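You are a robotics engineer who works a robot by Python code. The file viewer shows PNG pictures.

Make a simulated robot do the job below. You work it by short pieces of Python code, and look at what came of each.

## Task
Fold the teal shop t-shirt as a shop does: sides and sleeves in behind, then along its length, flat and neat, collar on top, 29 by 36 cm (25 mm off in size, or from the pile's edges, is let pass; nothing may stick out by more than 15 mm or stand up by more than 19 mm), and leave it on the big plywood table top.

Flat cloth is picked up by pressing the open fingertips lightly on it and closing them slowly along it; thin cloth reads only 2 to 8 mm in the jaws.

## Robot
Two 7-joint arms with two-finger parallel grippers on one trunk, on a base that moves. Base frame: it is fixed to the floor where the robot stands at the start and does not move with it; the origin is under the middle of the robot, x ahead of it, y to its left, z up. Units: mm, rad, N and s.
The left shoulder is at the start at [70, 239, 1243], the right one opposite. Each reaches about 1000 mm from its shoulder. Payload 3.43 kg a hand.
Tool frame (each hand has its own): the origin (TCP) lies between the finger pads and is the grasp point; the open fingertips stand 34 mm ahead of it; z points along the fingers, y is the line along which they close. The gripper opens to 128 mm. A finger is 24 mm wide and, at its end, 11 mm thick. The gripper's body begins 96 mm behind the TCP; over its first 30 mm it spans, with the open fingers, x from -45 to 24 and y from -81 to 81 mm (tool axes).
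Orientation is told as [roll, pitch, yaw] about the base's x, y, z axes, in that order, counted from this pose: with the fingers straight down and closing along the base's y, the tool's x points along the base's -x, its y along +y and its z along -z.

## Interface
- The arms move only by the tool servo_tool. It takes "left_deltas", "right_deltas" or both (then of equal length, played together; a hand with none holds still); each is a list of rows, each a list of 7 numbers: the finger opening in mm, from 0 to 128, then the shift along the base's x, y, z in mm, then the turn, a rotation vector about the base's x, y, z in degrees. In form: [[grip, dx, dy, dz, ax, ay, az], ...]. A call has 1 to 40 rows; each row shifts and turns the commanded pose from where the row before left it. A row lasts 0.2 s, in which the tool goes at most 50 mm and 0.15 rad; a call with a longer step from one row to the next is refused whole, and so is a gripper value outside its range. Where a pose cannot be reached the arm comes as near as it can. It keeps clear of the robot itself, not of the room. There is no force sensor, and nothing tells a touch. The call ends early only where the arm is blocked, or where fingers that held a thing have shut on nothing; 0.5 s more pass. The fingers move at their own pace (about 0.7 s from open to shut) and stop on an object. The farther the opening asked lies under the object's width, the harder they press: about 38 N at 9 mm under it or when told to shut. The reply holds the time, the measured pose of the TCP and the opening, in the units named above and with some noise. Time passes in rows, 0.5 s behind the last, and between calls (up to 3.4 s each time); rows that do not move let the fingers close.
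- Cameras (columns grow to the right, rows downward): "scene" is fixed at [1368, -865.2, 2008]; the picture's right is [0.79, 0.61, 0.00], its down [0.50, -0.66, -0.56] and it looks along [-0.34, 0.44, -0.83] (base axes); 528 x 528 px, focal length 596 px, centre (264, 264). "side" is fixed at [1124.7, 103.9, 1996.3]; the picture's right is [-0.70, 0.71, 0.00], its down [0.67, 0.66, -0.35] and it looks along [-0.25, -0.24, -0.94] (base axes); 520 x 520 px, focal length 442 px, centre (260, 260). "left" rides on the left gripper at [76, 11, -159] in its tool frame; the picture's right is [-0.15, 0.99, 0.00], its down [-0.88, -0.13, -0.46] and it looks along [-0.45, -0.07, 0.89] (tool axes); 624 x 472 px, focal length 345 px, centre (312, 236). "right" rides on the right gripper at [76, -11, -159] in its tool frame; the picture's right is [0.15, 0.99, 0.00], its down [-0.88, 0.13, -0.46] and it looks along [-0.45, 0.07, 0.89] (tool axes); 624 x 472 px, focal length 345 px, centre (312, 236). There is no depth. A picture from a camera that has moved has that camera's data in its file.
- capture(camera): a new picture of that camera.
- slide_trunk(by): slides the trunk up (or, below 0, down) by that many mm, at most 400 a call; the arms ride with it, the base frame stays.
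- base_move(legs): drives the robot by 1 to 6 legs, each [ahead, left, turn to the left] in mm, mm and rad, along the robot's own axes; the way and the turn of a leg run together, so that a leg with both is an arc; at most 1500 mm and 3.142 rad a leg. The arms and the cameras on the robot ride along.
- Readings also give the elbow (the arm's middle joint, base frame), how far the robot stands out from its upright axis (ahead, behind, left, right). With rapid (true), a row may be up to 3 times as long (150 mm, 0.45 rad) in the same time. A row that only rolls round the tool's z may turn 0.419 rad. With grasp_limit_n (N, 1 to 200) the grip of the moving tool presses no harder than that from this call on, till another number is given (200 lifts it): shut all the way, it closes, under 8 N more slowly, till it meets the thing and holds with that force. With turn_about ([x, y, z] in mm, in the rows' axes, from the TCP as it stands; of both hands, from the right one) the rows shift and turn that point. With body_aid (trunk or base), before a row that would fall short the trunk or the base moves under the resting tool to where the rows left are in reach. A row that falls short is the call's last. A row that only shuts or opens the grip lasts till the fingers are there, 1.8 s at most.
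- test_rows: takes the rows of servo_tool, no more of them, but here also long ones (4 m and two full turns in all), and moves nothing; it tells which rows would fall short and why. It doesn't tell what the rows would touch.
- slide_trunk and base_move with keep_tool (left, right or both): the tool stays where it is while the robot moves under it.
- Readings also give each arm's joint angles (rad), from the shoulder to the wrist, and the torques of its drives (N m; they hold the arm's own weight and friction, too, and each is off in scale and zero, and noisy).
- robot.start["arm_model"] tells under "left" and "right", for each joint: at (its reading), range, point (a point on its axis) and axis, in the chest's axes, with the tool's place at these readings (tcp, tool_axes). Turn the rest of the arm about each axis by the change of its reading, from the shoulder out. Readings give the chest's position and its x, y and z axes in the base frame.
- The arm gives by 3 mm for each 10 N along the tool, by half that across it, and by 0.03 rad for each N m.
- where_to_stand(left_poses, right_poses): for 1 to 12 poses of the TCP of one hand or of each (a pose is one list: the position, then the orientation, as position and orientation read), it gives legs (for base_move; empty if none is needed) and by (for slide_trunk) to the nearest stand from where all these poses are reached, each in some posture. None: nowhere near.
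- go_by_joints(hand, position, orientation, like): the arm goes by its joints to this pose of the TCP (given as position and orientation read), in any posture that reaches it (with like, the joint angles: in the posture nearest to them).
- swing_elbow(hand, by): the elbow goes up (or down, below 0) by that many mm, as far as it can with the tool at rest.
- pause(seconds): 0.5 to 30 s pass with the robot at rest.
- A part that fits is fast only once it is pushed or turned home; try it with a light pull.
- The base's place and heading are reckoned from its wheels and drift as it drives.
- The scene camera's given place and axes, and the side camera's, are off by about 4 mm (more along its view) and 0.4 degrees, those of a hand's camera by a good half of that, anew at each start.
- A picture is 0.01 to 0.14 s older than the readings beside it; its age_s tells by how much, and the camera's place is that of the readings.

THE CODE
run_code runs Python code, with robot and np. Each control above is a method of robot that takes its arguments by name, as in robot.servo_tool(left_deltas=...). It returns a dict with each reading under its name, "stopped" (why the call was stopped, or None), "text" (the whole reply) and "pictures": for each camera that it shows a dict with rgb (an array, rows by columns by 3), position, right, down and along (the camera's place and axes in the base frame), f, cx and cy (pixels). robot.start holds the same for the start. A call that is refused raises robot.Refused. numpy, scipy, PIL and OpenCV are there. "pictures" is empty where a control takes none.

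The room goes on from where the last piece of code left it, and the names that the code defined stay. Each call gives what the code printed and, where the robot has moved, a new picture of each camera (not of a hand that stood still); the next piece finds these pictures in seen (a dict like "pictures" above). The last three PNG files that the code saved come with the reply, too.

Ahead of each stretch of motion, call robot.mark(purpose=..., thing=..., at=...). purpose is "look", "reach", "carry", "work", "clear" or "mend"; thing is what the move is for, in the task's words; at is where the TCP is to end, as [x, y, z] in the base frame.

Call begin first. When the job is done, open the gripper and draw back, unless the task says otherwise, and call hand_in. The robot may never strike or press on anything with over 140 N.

Request:
begin()

```text
The code runs in /workdir/runs/start0.
time_s: 0.0
left_position: [680.0, 237.9, 1046.8]
left_orientation: [0.0, 0.0, 0.0]
left_finger_gap: 128.0
left_joint angles: [2.11, 0.468, -2.41, 1.506, -0.993, 1.096, -2.452]
left_joint torques: [26.87, -4.38, 6.49, -6.99, -0.15, -0.05, -0.27]
left_elbow: [419.0, 413.0, 1423.0]
right_position: [553.2, -238.3, 1103.7]
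right_orientation: [0.0, 0.002, 0.0]
right_finger_gap: 128.0
right_joint angles: [1.747, 0.817, -1.529, 1.955, -1.398, 1.681, -1.991]
right_joint torques: [22.54, -1.43, 9.63, -0.53, -0.38, 0.08, -0.02]
right_elbow: [382.0, -530.0, 1299.0]
trunk travel left (down, up): [-723.0, 217.0]
robot x, y, heading: [-1.7, -0.9, 0.001]
stands out: [740.0, 300.0, 500.0, 600.0]
chest position: [5.5, -0.4, 1242.3]
chest axes: [[1.0, 0.0, -0.0045], [0.0001, 1.0, 0.0003], [0.0045, -0.0003, 1.0]]
at 0 s; pictures: scene, right, left, side
```

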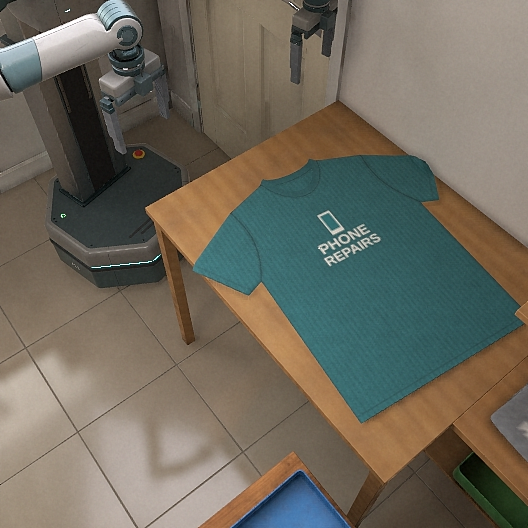

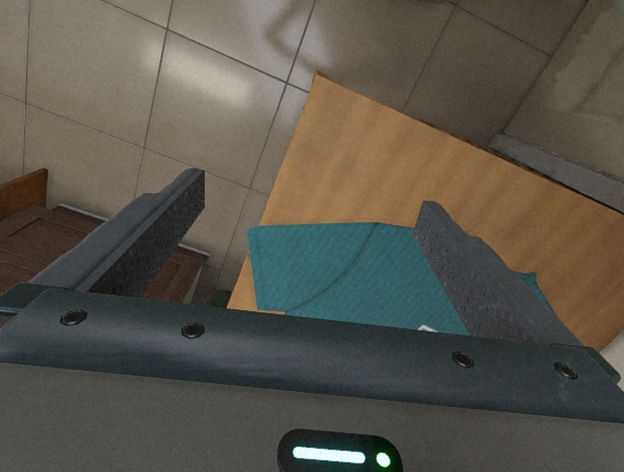

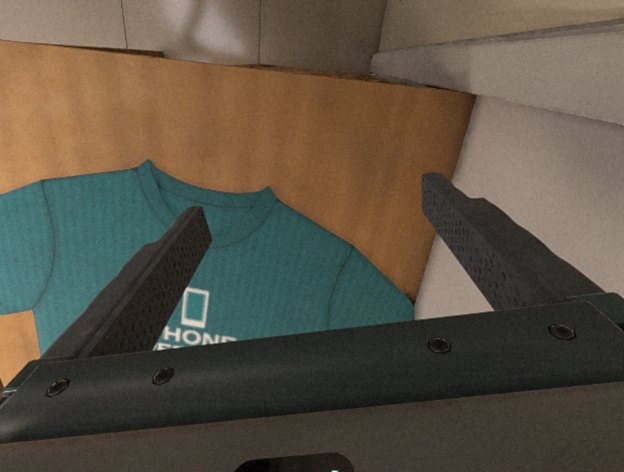

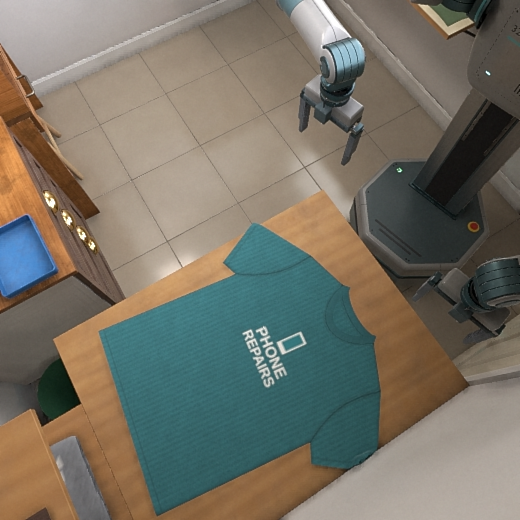

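```python
from PIL import Image
import json
S=robot.start
print(S.keys())
for k,v in S['pictures'].items():
    print(k,{kk:(vv if kk!='rgb' else vv.shape) for kk,vv in v.items()})
    im=Image.fromarray(v['rgb'].astype('uint8'))
    if k in('scene','side'):
        im.resize((im.width*3,im.height*3),Image.LANCZOS).save(k+'_big.png')
print(S['arm_model'])
print(S['text'])
```

```text
dict_keys(['stopped', 'text', 'time_s', 'left_position', 'left_orientation', 'left_finger_gap', 'left_joint angles', 'left_joint torques', 'left_elbow', 'right_position', 'right_orientation', 'right_finger_gap', 'right_joint angles', 'right_joint torques', 'right_elbow', 'trunk travel left (down, up)', 'robot x, y, heading', 'stands out', 'chest position', 'chest axes', 'pictures', 'arm_model'])
scene {'position': array([1368. , -865.2, 2008. ]), 'right': array([0.7949, 0.6068, 0.    ]), 'down': array([ 0.5037, -0.6598, -0.5576]), 'along': array([-0.3383,  0.4432, -0.8301]), 'f': 596.1, 'cx': 264.0, 'cy': 264.0, 'age_s': 0.035, 'rgb': (528, 528, 3)}
right {'position': array([ 476.9, -248.9, 1263.8]), 'right': array([-1.458e-01,  9.893e-01, -3.000e-04]), 'down': array([0.8812, 0.13  , 0.4545]), 'along': array([ 0.4497,  0.066 , -0.8907]), 'f': 345.2, 'cx': 312.0, 'cy': 236.0, 'age_s': 0.046, 'rgb': (472, 624, 3)}
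left {'position': array([ 604.3,  249.5, 1206.5]), 'right': array([ 1.465e-01,  9.893e-01, -9.000e-04]), 'down': array([ 0.8804, -0.13  ,  0.4561]), 'along': array([ 0.4511, -0.0675, -0.8899]), 'f': 345.2, 'cx': 312.0, 'cy': 236.0, 'age_s': 0.046, 'rgb': (472, 624, 3)}
side {'position': array([1124.7,  103.9, 1996.3]), 'right': array([-0.7005,  0.7137,  0.    ]), 'down': array([ 0.6692,  0.6569, -0.3474]), 'along': array([-0.2479, -0.2433, -0.9377]), 'f': 442.0, 'cx': 260.0, 'cy': 260.0, 'age_s': 0.03, 'rgb': (520, 520, 3)}
{'left': {'at': [2.10975, 0.46705, -2.41117, 1.50657, -0.99292, 1.09519, -2.45184], 'range': [[-1.15192, 2.96706], [-0.40143, 2.56563], [-2.56563, 2.56563], [0.03491, 2.51327], [-2.86234, 2.86234], [-2.00713, 2.00713], [-3.00197, 3.00197]], 'point': [[64.5, 163.7, 0.6], [64.5, 239.8, 0.6], [162.7, 297.7, 59.9], [412.8, 413.3, 182.6], [510.7, 368.3, 150.0], [668.6, 238.8, 46.7], [669.1, 238.7, -8.3]], 'axis': [[0.0, -1.0, 0.0003], [-0.5171, 0.0003, 0.8559], [-0.7643, -0.4503, -0.4616], [0.058, 0.6649, -0.7447], [-0.69, 0.5658, 0.4515], [0.6361, 0.7716, 0.005], [-0.0087, 0.0007, 1.0]], 'slides': [False, False, False, False, False, False, False], 'tcp': [670.7, 238.6, -189.3], 'tool_axes': [[-1.0, -0.0003, -0.0087], [-0.0003, 1.0, -0.0007], [0.0087, -0.0007, -1.0]]}, 'right': {'at': [1.74655, 0.81716, -1.52943, 1.95425, -1.39731, 1.6811, -1.99194], 'range': [[-1.15192, 2.96706], [-0.40143, 2.56563], [-2.56563, 2.56563], [0.03491, 2.51327], [-2.86234, 2.86234], [-2.00713, 2.00713], [-3.00197, 3.00197]], 'point': [[64.5, -162.9, 0.7], [64.5, -239.0, 0.7], [151.0, -332.8, 16.5], [376.0, -529.1, 59.0], [448.8, -445.1, 76.9], [541.7, -237.5, 102.7], [542.1, -237.5, 47.7]], 'axis': [[0.0, -1.0, 0.0003], [0.1793, -0.0003, -0.9838], [0.6733, -0.7291, 0.1229], [-0.2088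, -0.028, 0.9775], [0.4059, 0.9069, 0.1127], [-0.9124, 0.4092, -0.0066], [0.0071, -0.0003, -1.0]], 'slides': [False, False, False, False, False, False, False], 'tcp': [543.4, -237.6, -133.3], 'tool_axes': [[-1.0, 0.0003, -0.0071], [0.0003, 1.0, -0.0003], [0.0071, -0.0003, -1.0]]}}
time_s: 0.0
left_position: [680.0, 237.9, 1046.8]
left_orientation: [0.0, 0.0, 0.0]
left_finger_gap: 128.0
left_joint angles: [2.11, 0.468, -2.41, 1.506, -0.993, 1.096, -2.452]
left_joint torques: [26.87, -4.38, 6.49, -6.99, -0.15, -0.05, -0.27]
left_elbow: [419.0, 413.0, 1423.0]
right_position: [553.2, -238.3, 1103.7]
right_orientation: [0.0, 0.002, 0.0]
right_finger_gap: 128.0
right_joint angles: [1.747, 0.817, -1.529, 1.955, -1.398, 1.681, -1.991]
right_joint torques: [22.54, -1.43, 9.63, -0.53, -0.38, 0.08, -0.02]
right_elbow: [382.0, -530.0, 1299.0]
trunk travel left (down, up): [-723.0, 217.0]
robot x, y, heading: [-1.7, -0.9, 0.001]
stands out: [740.0, 300.0, 500.0, 600.0]
chest position: [5.5, -0.4, 1242.3]
chest axes: [[1.0, 0.0, -0.0045], [0.0001, 1.0, 0.0003], [0.0045, -0.0003, 1.0]]
at 0 s; pictures: scene_big.png, side_big.png
```

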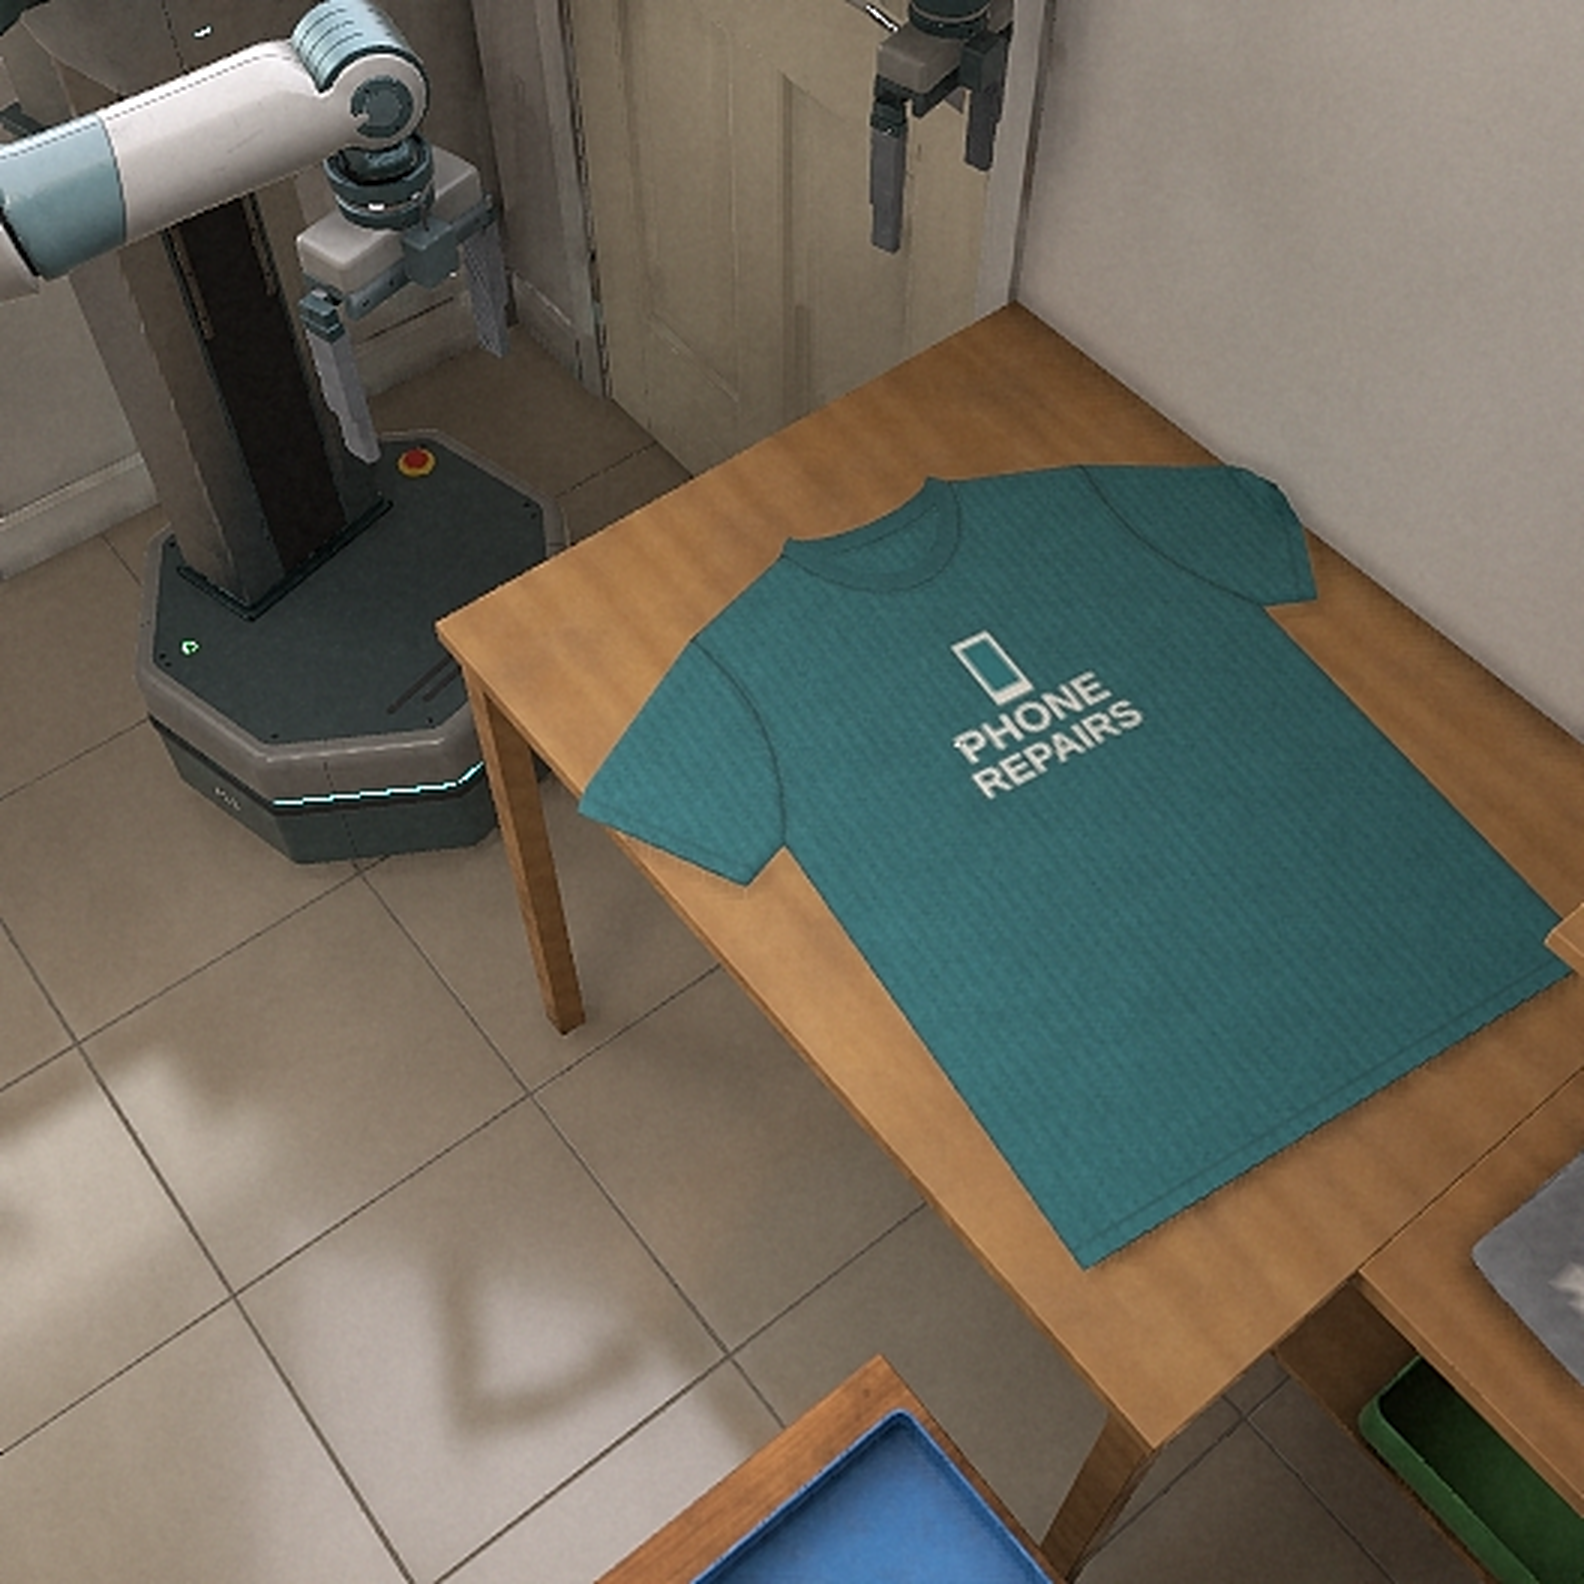

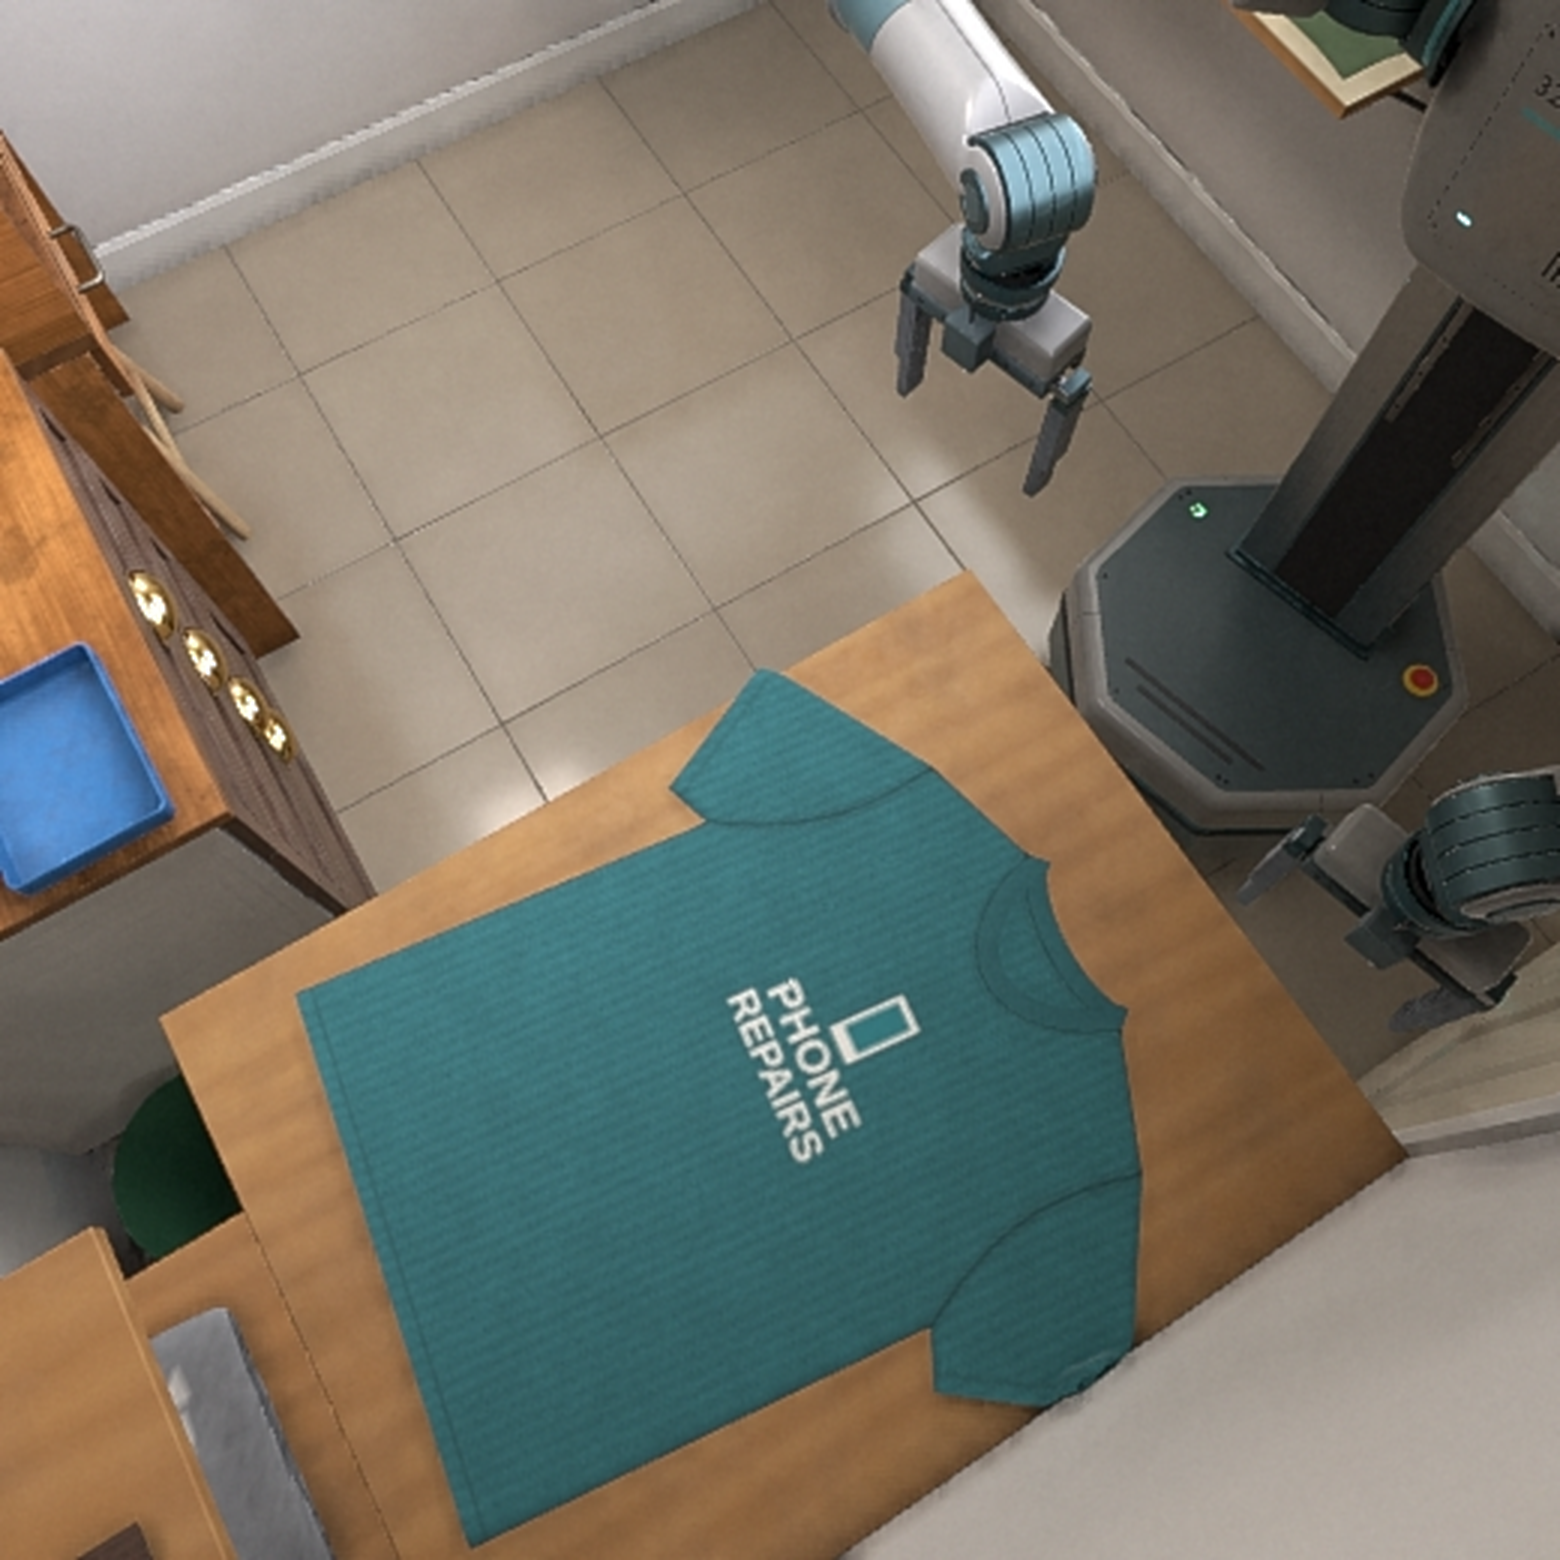

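```python
import cv2
def ray(c,u,v):
    d=np.array(c['along'])+np.array(c['right'])*(u-c['cx'])/c['f']+np.array(c['down'])*(v-c['cy'])/c['f']
    return np.array(c['position'],float),d/np.linalg.norm(d)
def tri(obs):
    A=np.zeros((3,3));b=np.zeros(3)
    rs=[ray(*o) for o in obs]
    for p,d in rs:
        M=np.eye(3)-np.outer(d,d);A+=M;b+=M@p
    X=np.linalg.solve(A,b)
    return X,[np.linalg.norm(np.cross(X-p,d)) for p,d in rs]
def proj(c,X):
    X=np.asarray(X,float)-np.array(c['position'])
    z=X@np.array(c['along'])
    return np.stack([c['cx']+c['f']*(X@np.array(c['right']))/z,c['cy']+c['f']*(X@np.array(c['down']))/z],-1)
def onz(c,u,v,z):
    p,d=ray(c,u,v);return p+d*(z-p[2])/d[2]
P0=S['pictures']
sc,sd=P0['scene'],P0['side']
pts={'tabNR':((437,624),(968,569)),'tabNL':((1015,301),(1407,1157)),'tabFR':((1153,1446),(160,1018)),
'hemR':((1086,1270),(298,993)),'pitR':((786,846),(706,822)),'slvR_lo':((747,886),(670,789)),'slvR_hi':((579,812),(762,668)),
'shR':((695,637),(932,767)),'colR':((788,538),(1049,862)),'colL':((928,477),(1127,1010)),'shL':((1082,465),(1142,1174)),'pitL':((1263,606),(930,1329)),'slvL_lo':((1317,600),(935,1392)),'joint':((1360,1271),(243,1213))}
for k,(a,b) in pts.items():
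    X,e=tri([(sc,a[0]/3,a[1]/3),(sd,b[0]/3,b[1]/3)])
    print(k,X.round(0),np.round(e,1))
```

```text
tabNR [ 487. -243.  751.] [2.3 2.3]
tabNL [658. 445. 742.] [3.7 3.7]
tabFR [1375. -470.  747.] [0.7 0.7]
hemR [1271. -394.  748.] [3.1 3.1]
pitR [ 881. -240.  750.] [2.9 2.9]
slvR_lo [ 881. -290.  751.] [1.7 1.7]
slvR_hi [ 723. -319.  750.] [2.4 2.4]
shR [ 685. -118.  758.] [3.4 3.4]
colR [677.  30. 753.] [3.4 3.4]
colL [734. 176. 749.] [3.2 3.2]
shL [841. 281. 748.] [4.8 4.8]
pitL [1069.  231.  747.] [2.6 2.6]
slvL_lo [1104.  268.  746.] [3.4 3.4]
joint [1429. -274.  745.] [2. 2.]
at 0 s; pictures: none, as the robot has not moved
```

```python
ZT=748
def topview(c,z=750,x0=350,x1=1650,y0=-600,y1=600,s=1.0,grid=True):
    # image: up = +x, left = +y
    H=int((x1-x0)*s);W=int((y1-y0)*s)
    xs=x1-(np.arange(H)+.5)/s; ys=y1-(np.arange(W)+.5)/s
    X=np.stack(np.broadcast_arrays(xs[:,None],ys[None,:],z),-1)
    uv=proj(c,X).astype('float32')
    im=cv2.remap(np.ascontiguousarray(c['rgb'].astype('uint8')),uv[...,0]-.5,uv[...,1]-.5,cv2.INTER_CUBIC)
    if grid:
        ov=im.copy()
        for x in range(int(np.ceil(x0/100))*100,x1,100):
            r=int((x1-x)*s);cv2.line(ov,(0,r),(W,r),(255,255,0),1);cv2.putText(im,str(x),(2,r-2),0,.45,(255,255,0),1);cv2.putText(ov,str(x),(2,r-2),0,.45,(255,255,0),1)
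        for y in range(int(np.ceil(y0/100))*100,y1,100):
            r=int((y1-y)*s);cv2.line(ov,(r,0),(r,H),(255,255,0),1);cv2.putText(im,str(y),(r+2,12),0,.45,(255,255,0),1);cv2.putText(ov,str(y),(r+2,12),0,.45,(255,255,0),1)
        im=cv2.addWeighted(im,.7,ov,.3,0)
    return im
Image.fromarray(topview(sd)).save('t1.png');Image.fromarray(topview(sc)).save('t2.png')
```

```text
at 0 s; pictures: t1.png, t2.png
```

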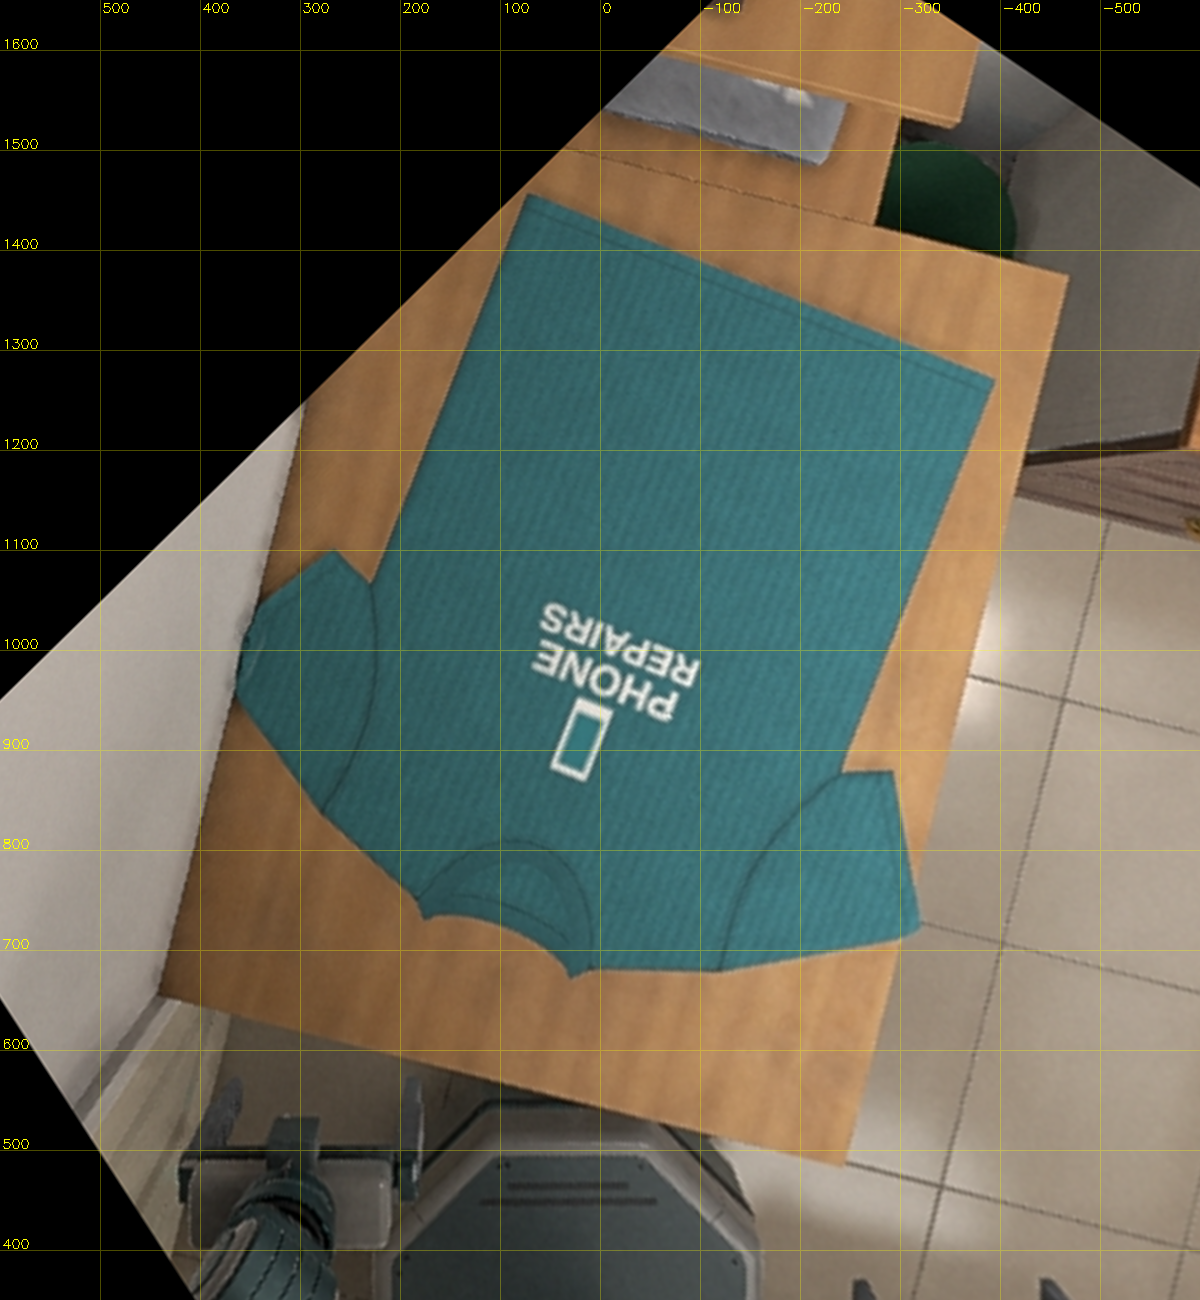

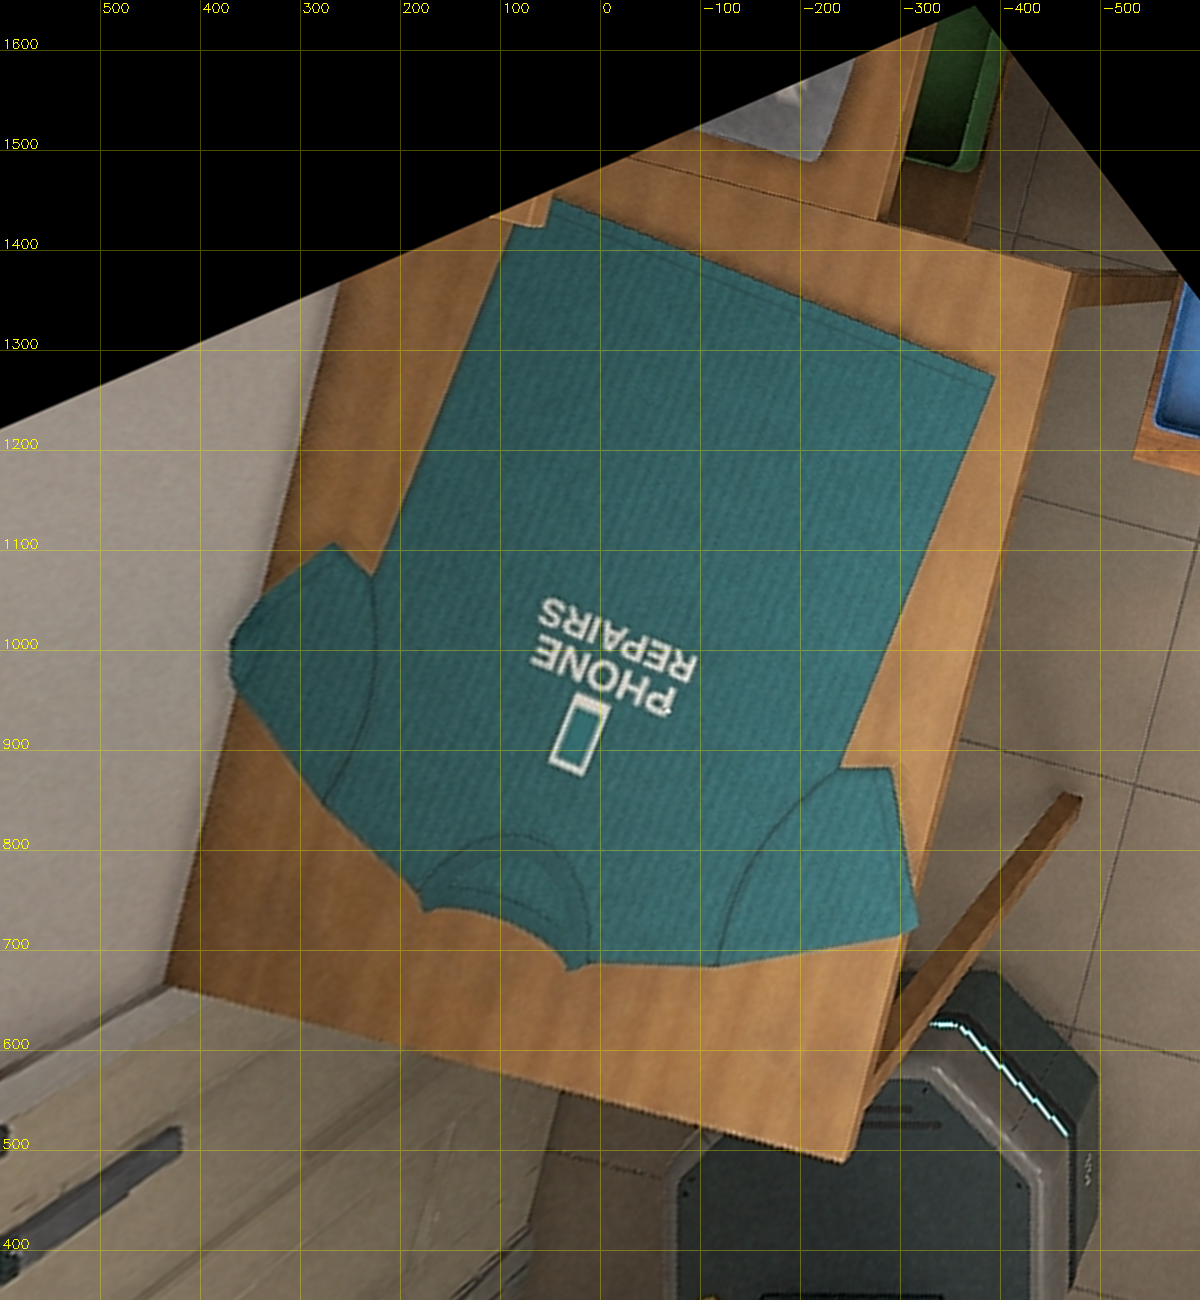

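```python
for k in('left','right'):
    im=Image.fromarray(P0[k]['rgb'].astype('uint8'));im.resize((im.width*3,im.height*3),Image.LANCZOS).save(k+'_big.png')
def crop(c,box,s):
    im=Image.fromarray(c['rgb'].astype('uint8')).crop(box);return im.resize((im.width*s,im.height*s),Image.BICUBIC)
a=crop(sc,(370,135,460,215),8);b=crop(sd,(300,410,390,490),8)
im=Image.new('RGB',(1440,640));im.paste(a,(0,0));im.paste(b,(720,0));im.save('c.png')
O=np.array([487,-243.]);th=np.radians(-14.2);ea=np.array([np.cos(th),np.sin(th)]);eb=np.array([-np.sin(th),np.cos(th)])
def ab(X): X=np.asarray(X,float);return np.array([(X[:2]-O)@ea,(X[:2]-O)@eb,*X[2:]])
pts2={'cab':((881,1355),(228,812)),'shelf':((1545,941),(97,1228)),'estop':((415,459),(1420,678)),'led':((190,647),(1198,510)),'colFR':((252,619),(1230,553)),'colFL':((392,503),(1368,657)),'tray':((899,1411),(172,815)),'grey':((1473,1258),(226,1309)),'RtipR':((372,462),(904,395)),'RtipL':((497,356),(1030,495))}
for k,(a,b) in {**pts,**pts2}.items():
    X,e=tri([(sc,a[0]/3,a[1]/3),(sd,b[0]/3,b[1]/3)])
    print(k,X.round(0),ab(X).round(0),np.round(e,1))
for k,(u,v,z) in {'cabfoot':(298,636,0),'wallR1':(100,295,0),'wallR2':(760,5,0),'wallB1':(1010,30,0),'wallB2':(1330,390,0),'chairleg':(247,537,0),'base1':(1070,590,250),'base2':(1170,481,250),'base3':(1470,700,250),'base4':(1395,800,250),'base5':(1200,808,250),'base6':(1085,720,250)}.items():
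    X=onz(sd,u/3,v/3,z);print(k,X.round(0),ab(X).round(0))
for k,(u,v,z) in {'legNR':(566,1035,0),'wallB':(0,580,0),'door':(610,398,0),'door2':(690,476,0),'corner':(520,322,0),'bs1':(295,862,20),'bs2':(475,847,20),'bs3':(185,790,20)}.items():
    X=onz(sc,u/3,v/3,z);print(k,X.round(0),ab(X).round(0))
```

```text
tabNR [ 487. -243.  751.] [  0.  -0. 751.] [2.3 2.3]
tabNL [658. 445. 742.] [ -3. 708. 742.] [3.7 3.7]
tabFR [1375. -470.  747.] [917.  -2. 747.] [0.7 0.7]
hemR [1271. -394.  748.] [797.  46. 748.] [3.1 3.1]
pitR [ 881. -240.  750.] [381. 100. 750.] [2.9 2.9]
slvR_lo [ 881. -290.  751.] [394.  51. 751.] [1.7 1.7]
slvR_hi [ 723. -319.  750.] [247. -15. 750.] [2.4 2.4]
shR [ 685. -118.  758.] [161. 170. 758.] [3.4 3.4]
colR [677.  30. 753.] [117. 311. 753.] [3.4 3.4]
colL [734. 176. 749.] [137. 467. 749.] [3.2 3.2]
shL [841. 281. 748.] [215. 595. 748.] [4.8 4.8]
pitL [1069.  231.  747.] [448. 602. 747.] [2.6 2.6]
slvL_lo [1104.  268.  746.] [473. 647. 746.] [3.4 3.4]
joint [1429. -274.  745.] [921. 201. 745.] [2. 2.]
cab [1201. -550.  816.] [ 767. -123.  816.] [1.2 1.2]
shelf [1406. -217. 1125.] [ 884.  250. 1125.] [1. 1.]
estop [-98. 202. 240.] [-677.  288.  240.] [5. 5.]
led [-100. -204.  234.] [-578. -106.  234.] [4.6 4.6]
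colFR [ -76. -123.  230.] [-575.  -22.  230.] [5.7 5.7]
colFL [-75. 129. 233.] [-636.  223.  233.] [7.6 7.6]
tray [1235. -576.  832.] [ 807. -140.  832.] [1.2 1.2]
grey [1488. -219.  751.] [965. 269. 751.] [3. 3.]
RtipR [ 554. -310. 1052.] [  81.  -48. 1052.] [1.6 1.6]
RtipL [ 551. -170. 1050.] [  44.   86. 1050.] [0.2 0.2]
cabfoot [  978. -1169.     0.] [ 704. -778.    0.]
wallR1 [  796. -1988.     0.] [  728. -1616.     0.]
wallR2 [ -583. -1630.     0.] [ -697. -1607.     0.]
wallB1 [ -890. -1219.     0.] [-1095. -1284.     0.]
wallB2 [-632. -232.    0.] [-1088.  -264.     0.]
chairleg [  922. -1382.     0.] [ 701. -998.    0.]
base1 [ 147. -253.  250.] [-327.  -93.  250.]
base2 [-104. -265.  250.] [-568. -166.  250.]
base3 [-119.  272.  250.] [-714.  351.  250.]
base4 [ 83. 285. 250.] [-521.  412.  250.]
base5 [283.  98. 250.] [-282.  280.  250.]
base6 [ 293. -102.  250.] [-223.   89.  250.]
legNR [ 547. -251.    0.] [60.  7.  0.]
wallB [-603. -201.    0.] [-1067.  -227.     0.]
door [-137.  631.    0.] [-819.  694.    0.]
door2 [ 71. 576.   0.] [-605.  692.    0.]
corner [-370.  675.    0.] [-1056.   680.     0.]
bs1 [ 109. -285.   20.] [-356. -133.   20.]
bs2 [ 280. -125.   20.] [-230.   63.   20.]
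bs3 [ -91. -295.   20.] [-547. -192.   20.]
at 0 s; pictures: left_big.png, right_big.png, c.png
```

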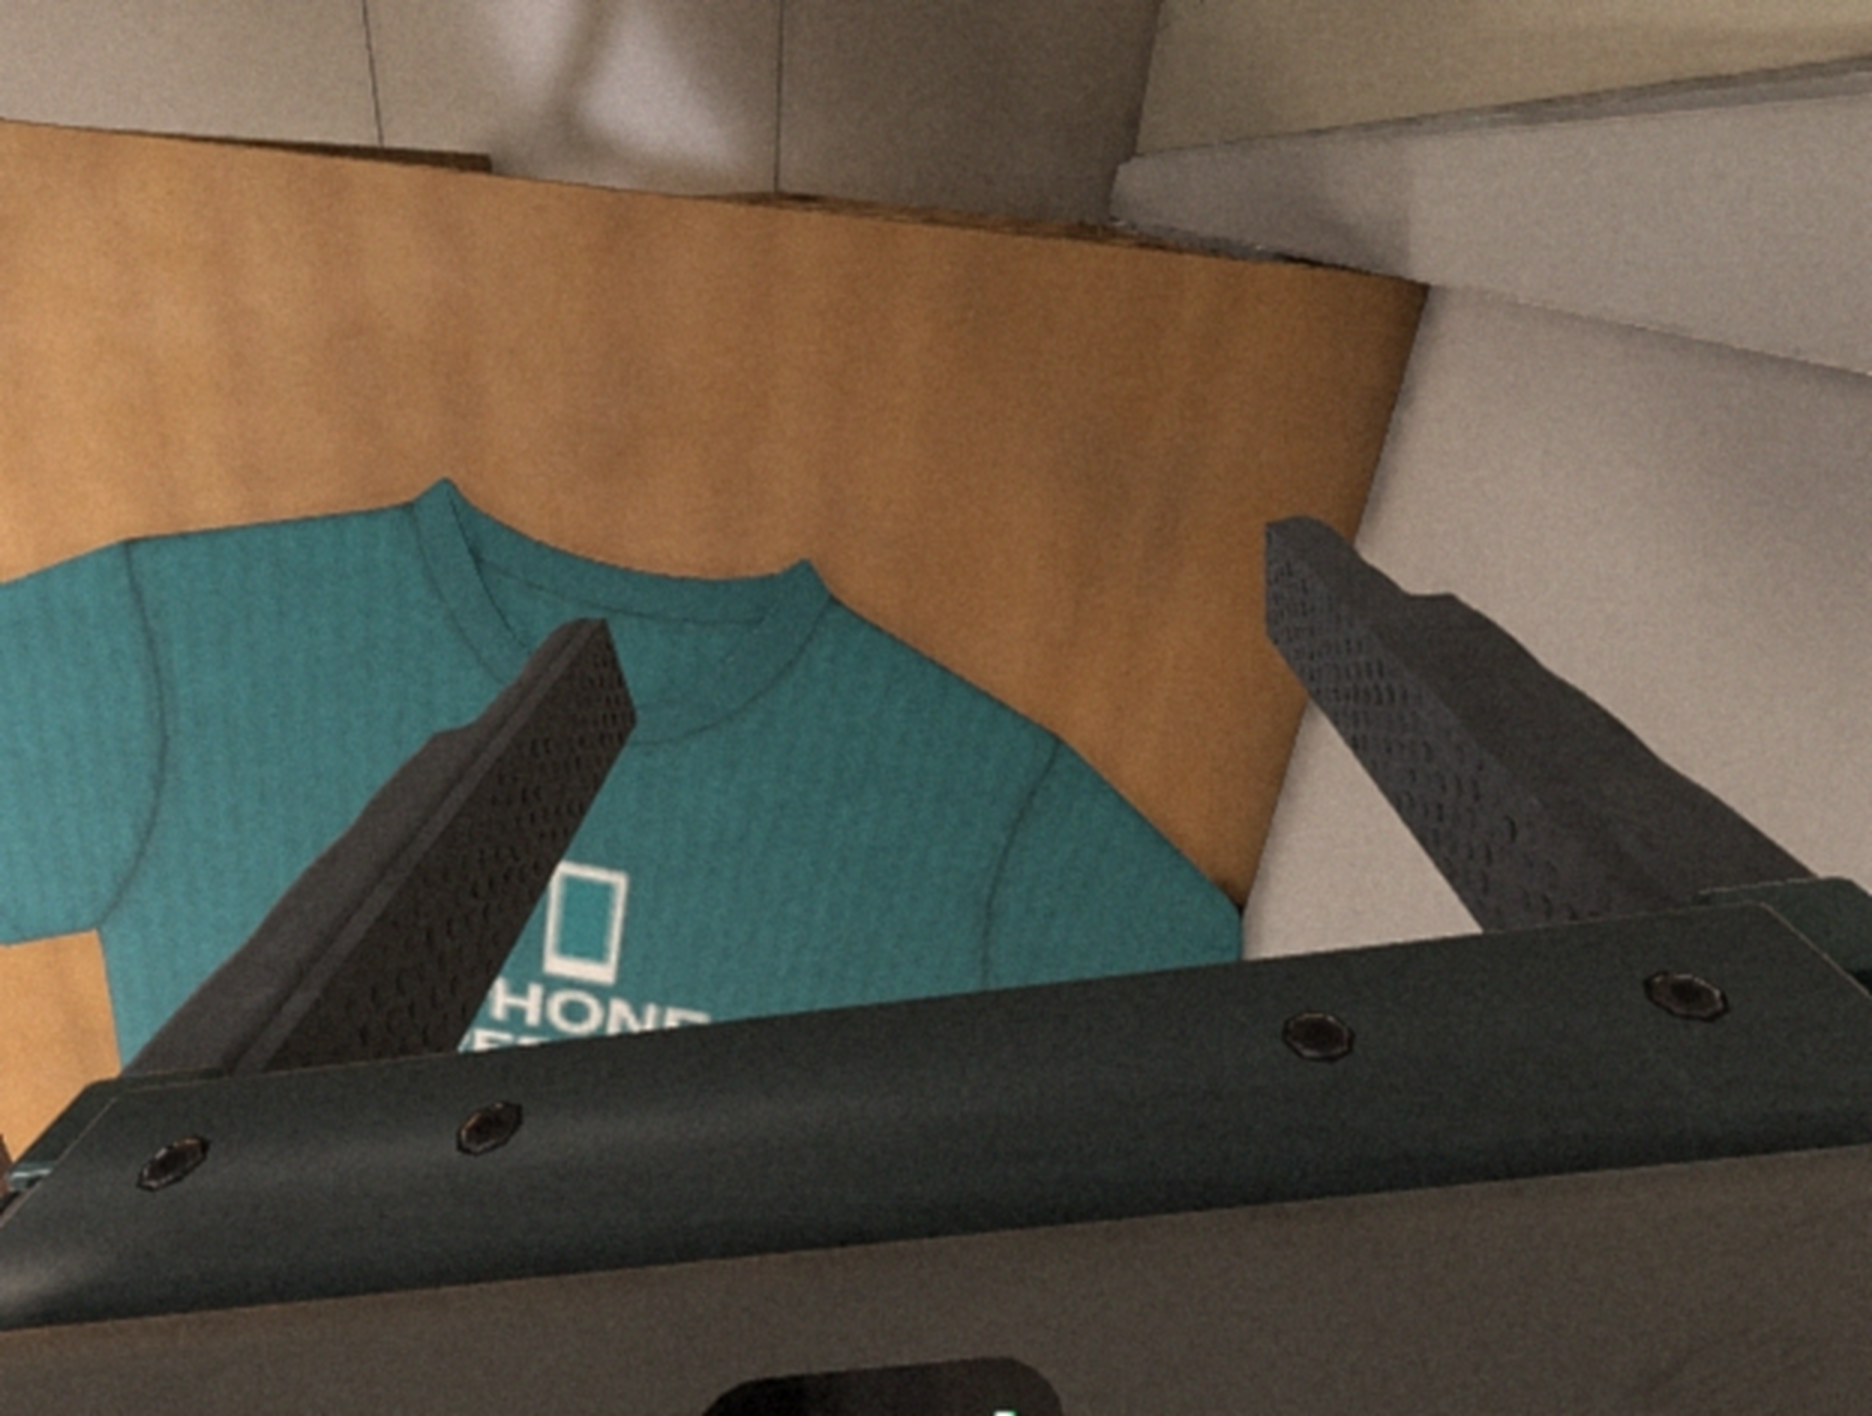

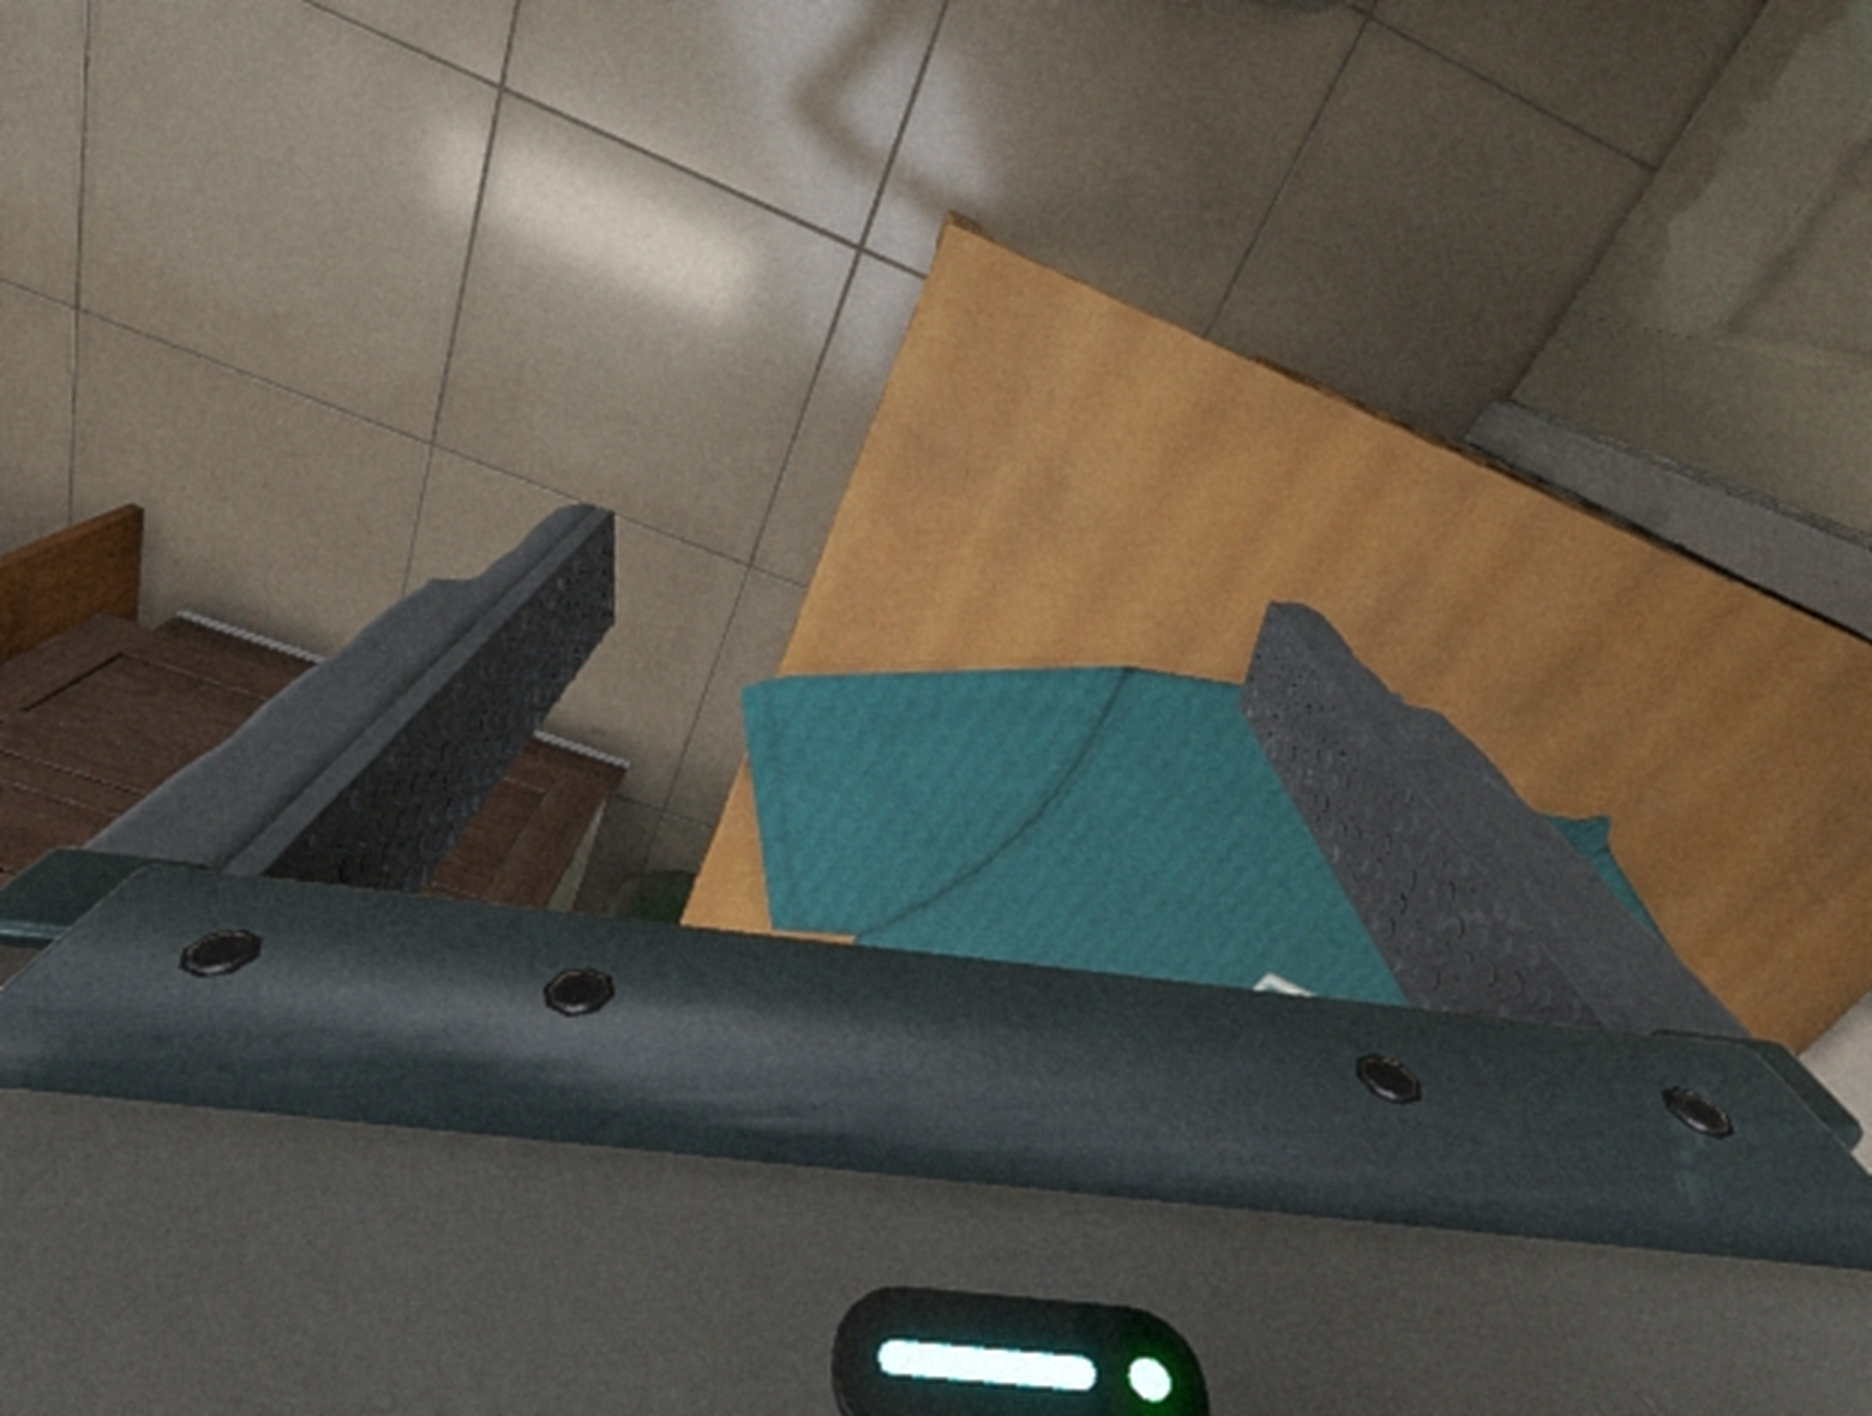

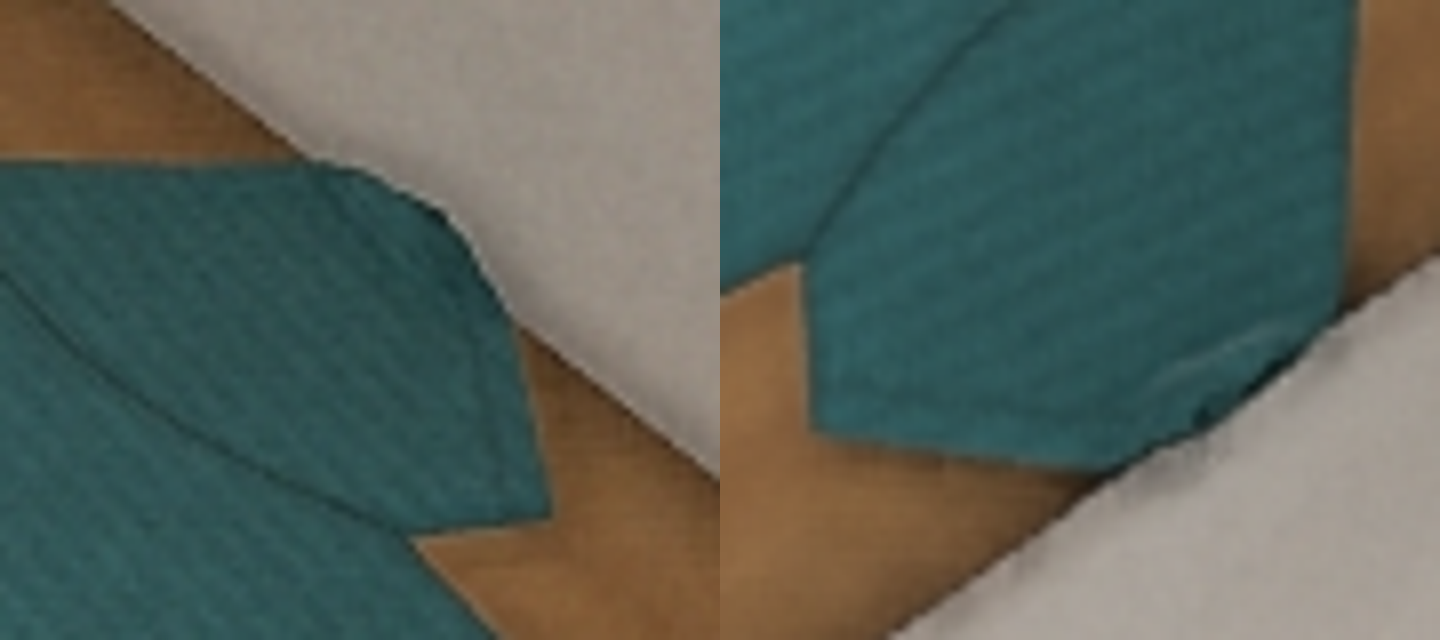

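```python
from scipy.spatial.transform import Rotation as Rot
from scipy.optimize import least_squares
AM=S['arm_model']
def fk(h,q):
    m=AM[h];R=np.eye(3);t=np.zeros(3);P=[]
    for i in range(7):
        ax=np.array(m['axis'][i]);ax=ax/np.linalg.norm(ax);p=np.array(m['point'][i])
        P.append(R@p+t)
        Ri=Rot.from_rotvec(ax*(q[i]-m['at'][i])).as_matrix()
        t=R@(p-Ri@p)+t;R=R@Ri
    return R@np.array(m['tcp'])+t,R@np.array(m['tool_axes']).T,np.array(P)
X,e=tri([(sc,202/3,32/3),(sd,1464/3,219/3)]);print('chest led',X,e)
for h in('left','right'):
    p,R,P=fk(h,S[h+'_joint angles']);print(p,np.linalg.norm(P[3]-P[1]),np.linalg.norm(P[5]-P[3]),np.linalg.norm(p-P[5]))
    for q4 in(0.035,0.3,0.6,2.51):
        q=np.array(S[h+'_joint angles']);q[3]=q4;p,R,P=fk(h,q);print(q4,np.linalg.norm(P[5]-P[1]))
r=robot.test_rows(left_deltas=[[60,100,50,-260,0,0,90]],right_deltas=[[60,150,-150,-320,0,0,-90]])
print(r['text']);print(r.keys())
```

```text
chest led [ 124.14417603  -67.61944058 1105.8799839 ] [np.float64(2.8990608335139845), np.float64(2.8990608335142087)]
[ 670.92573259  238.73471089 -188.72513452] 429.5801873022955 338.1607603489419 236.0094277792343
0.035 765.9498345233294
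0.3 766.2064893713161
0.6 750.5293501977557
2.51 312.0175152466078
[ 543.44948924 -237.4163655  -132.9748934 ] 429.6383949393447 338.2258709574453 236.0061439851137
0.035 766.0764078601972
0.3 766.3262403194636
0.6 750.638782789879
2.51 312.0163202958143
every row is in reach
dict_keys(['stopped', 'text', 'every row is in reach', 'pictures'])
at 0 s; pictures: scene, side
```

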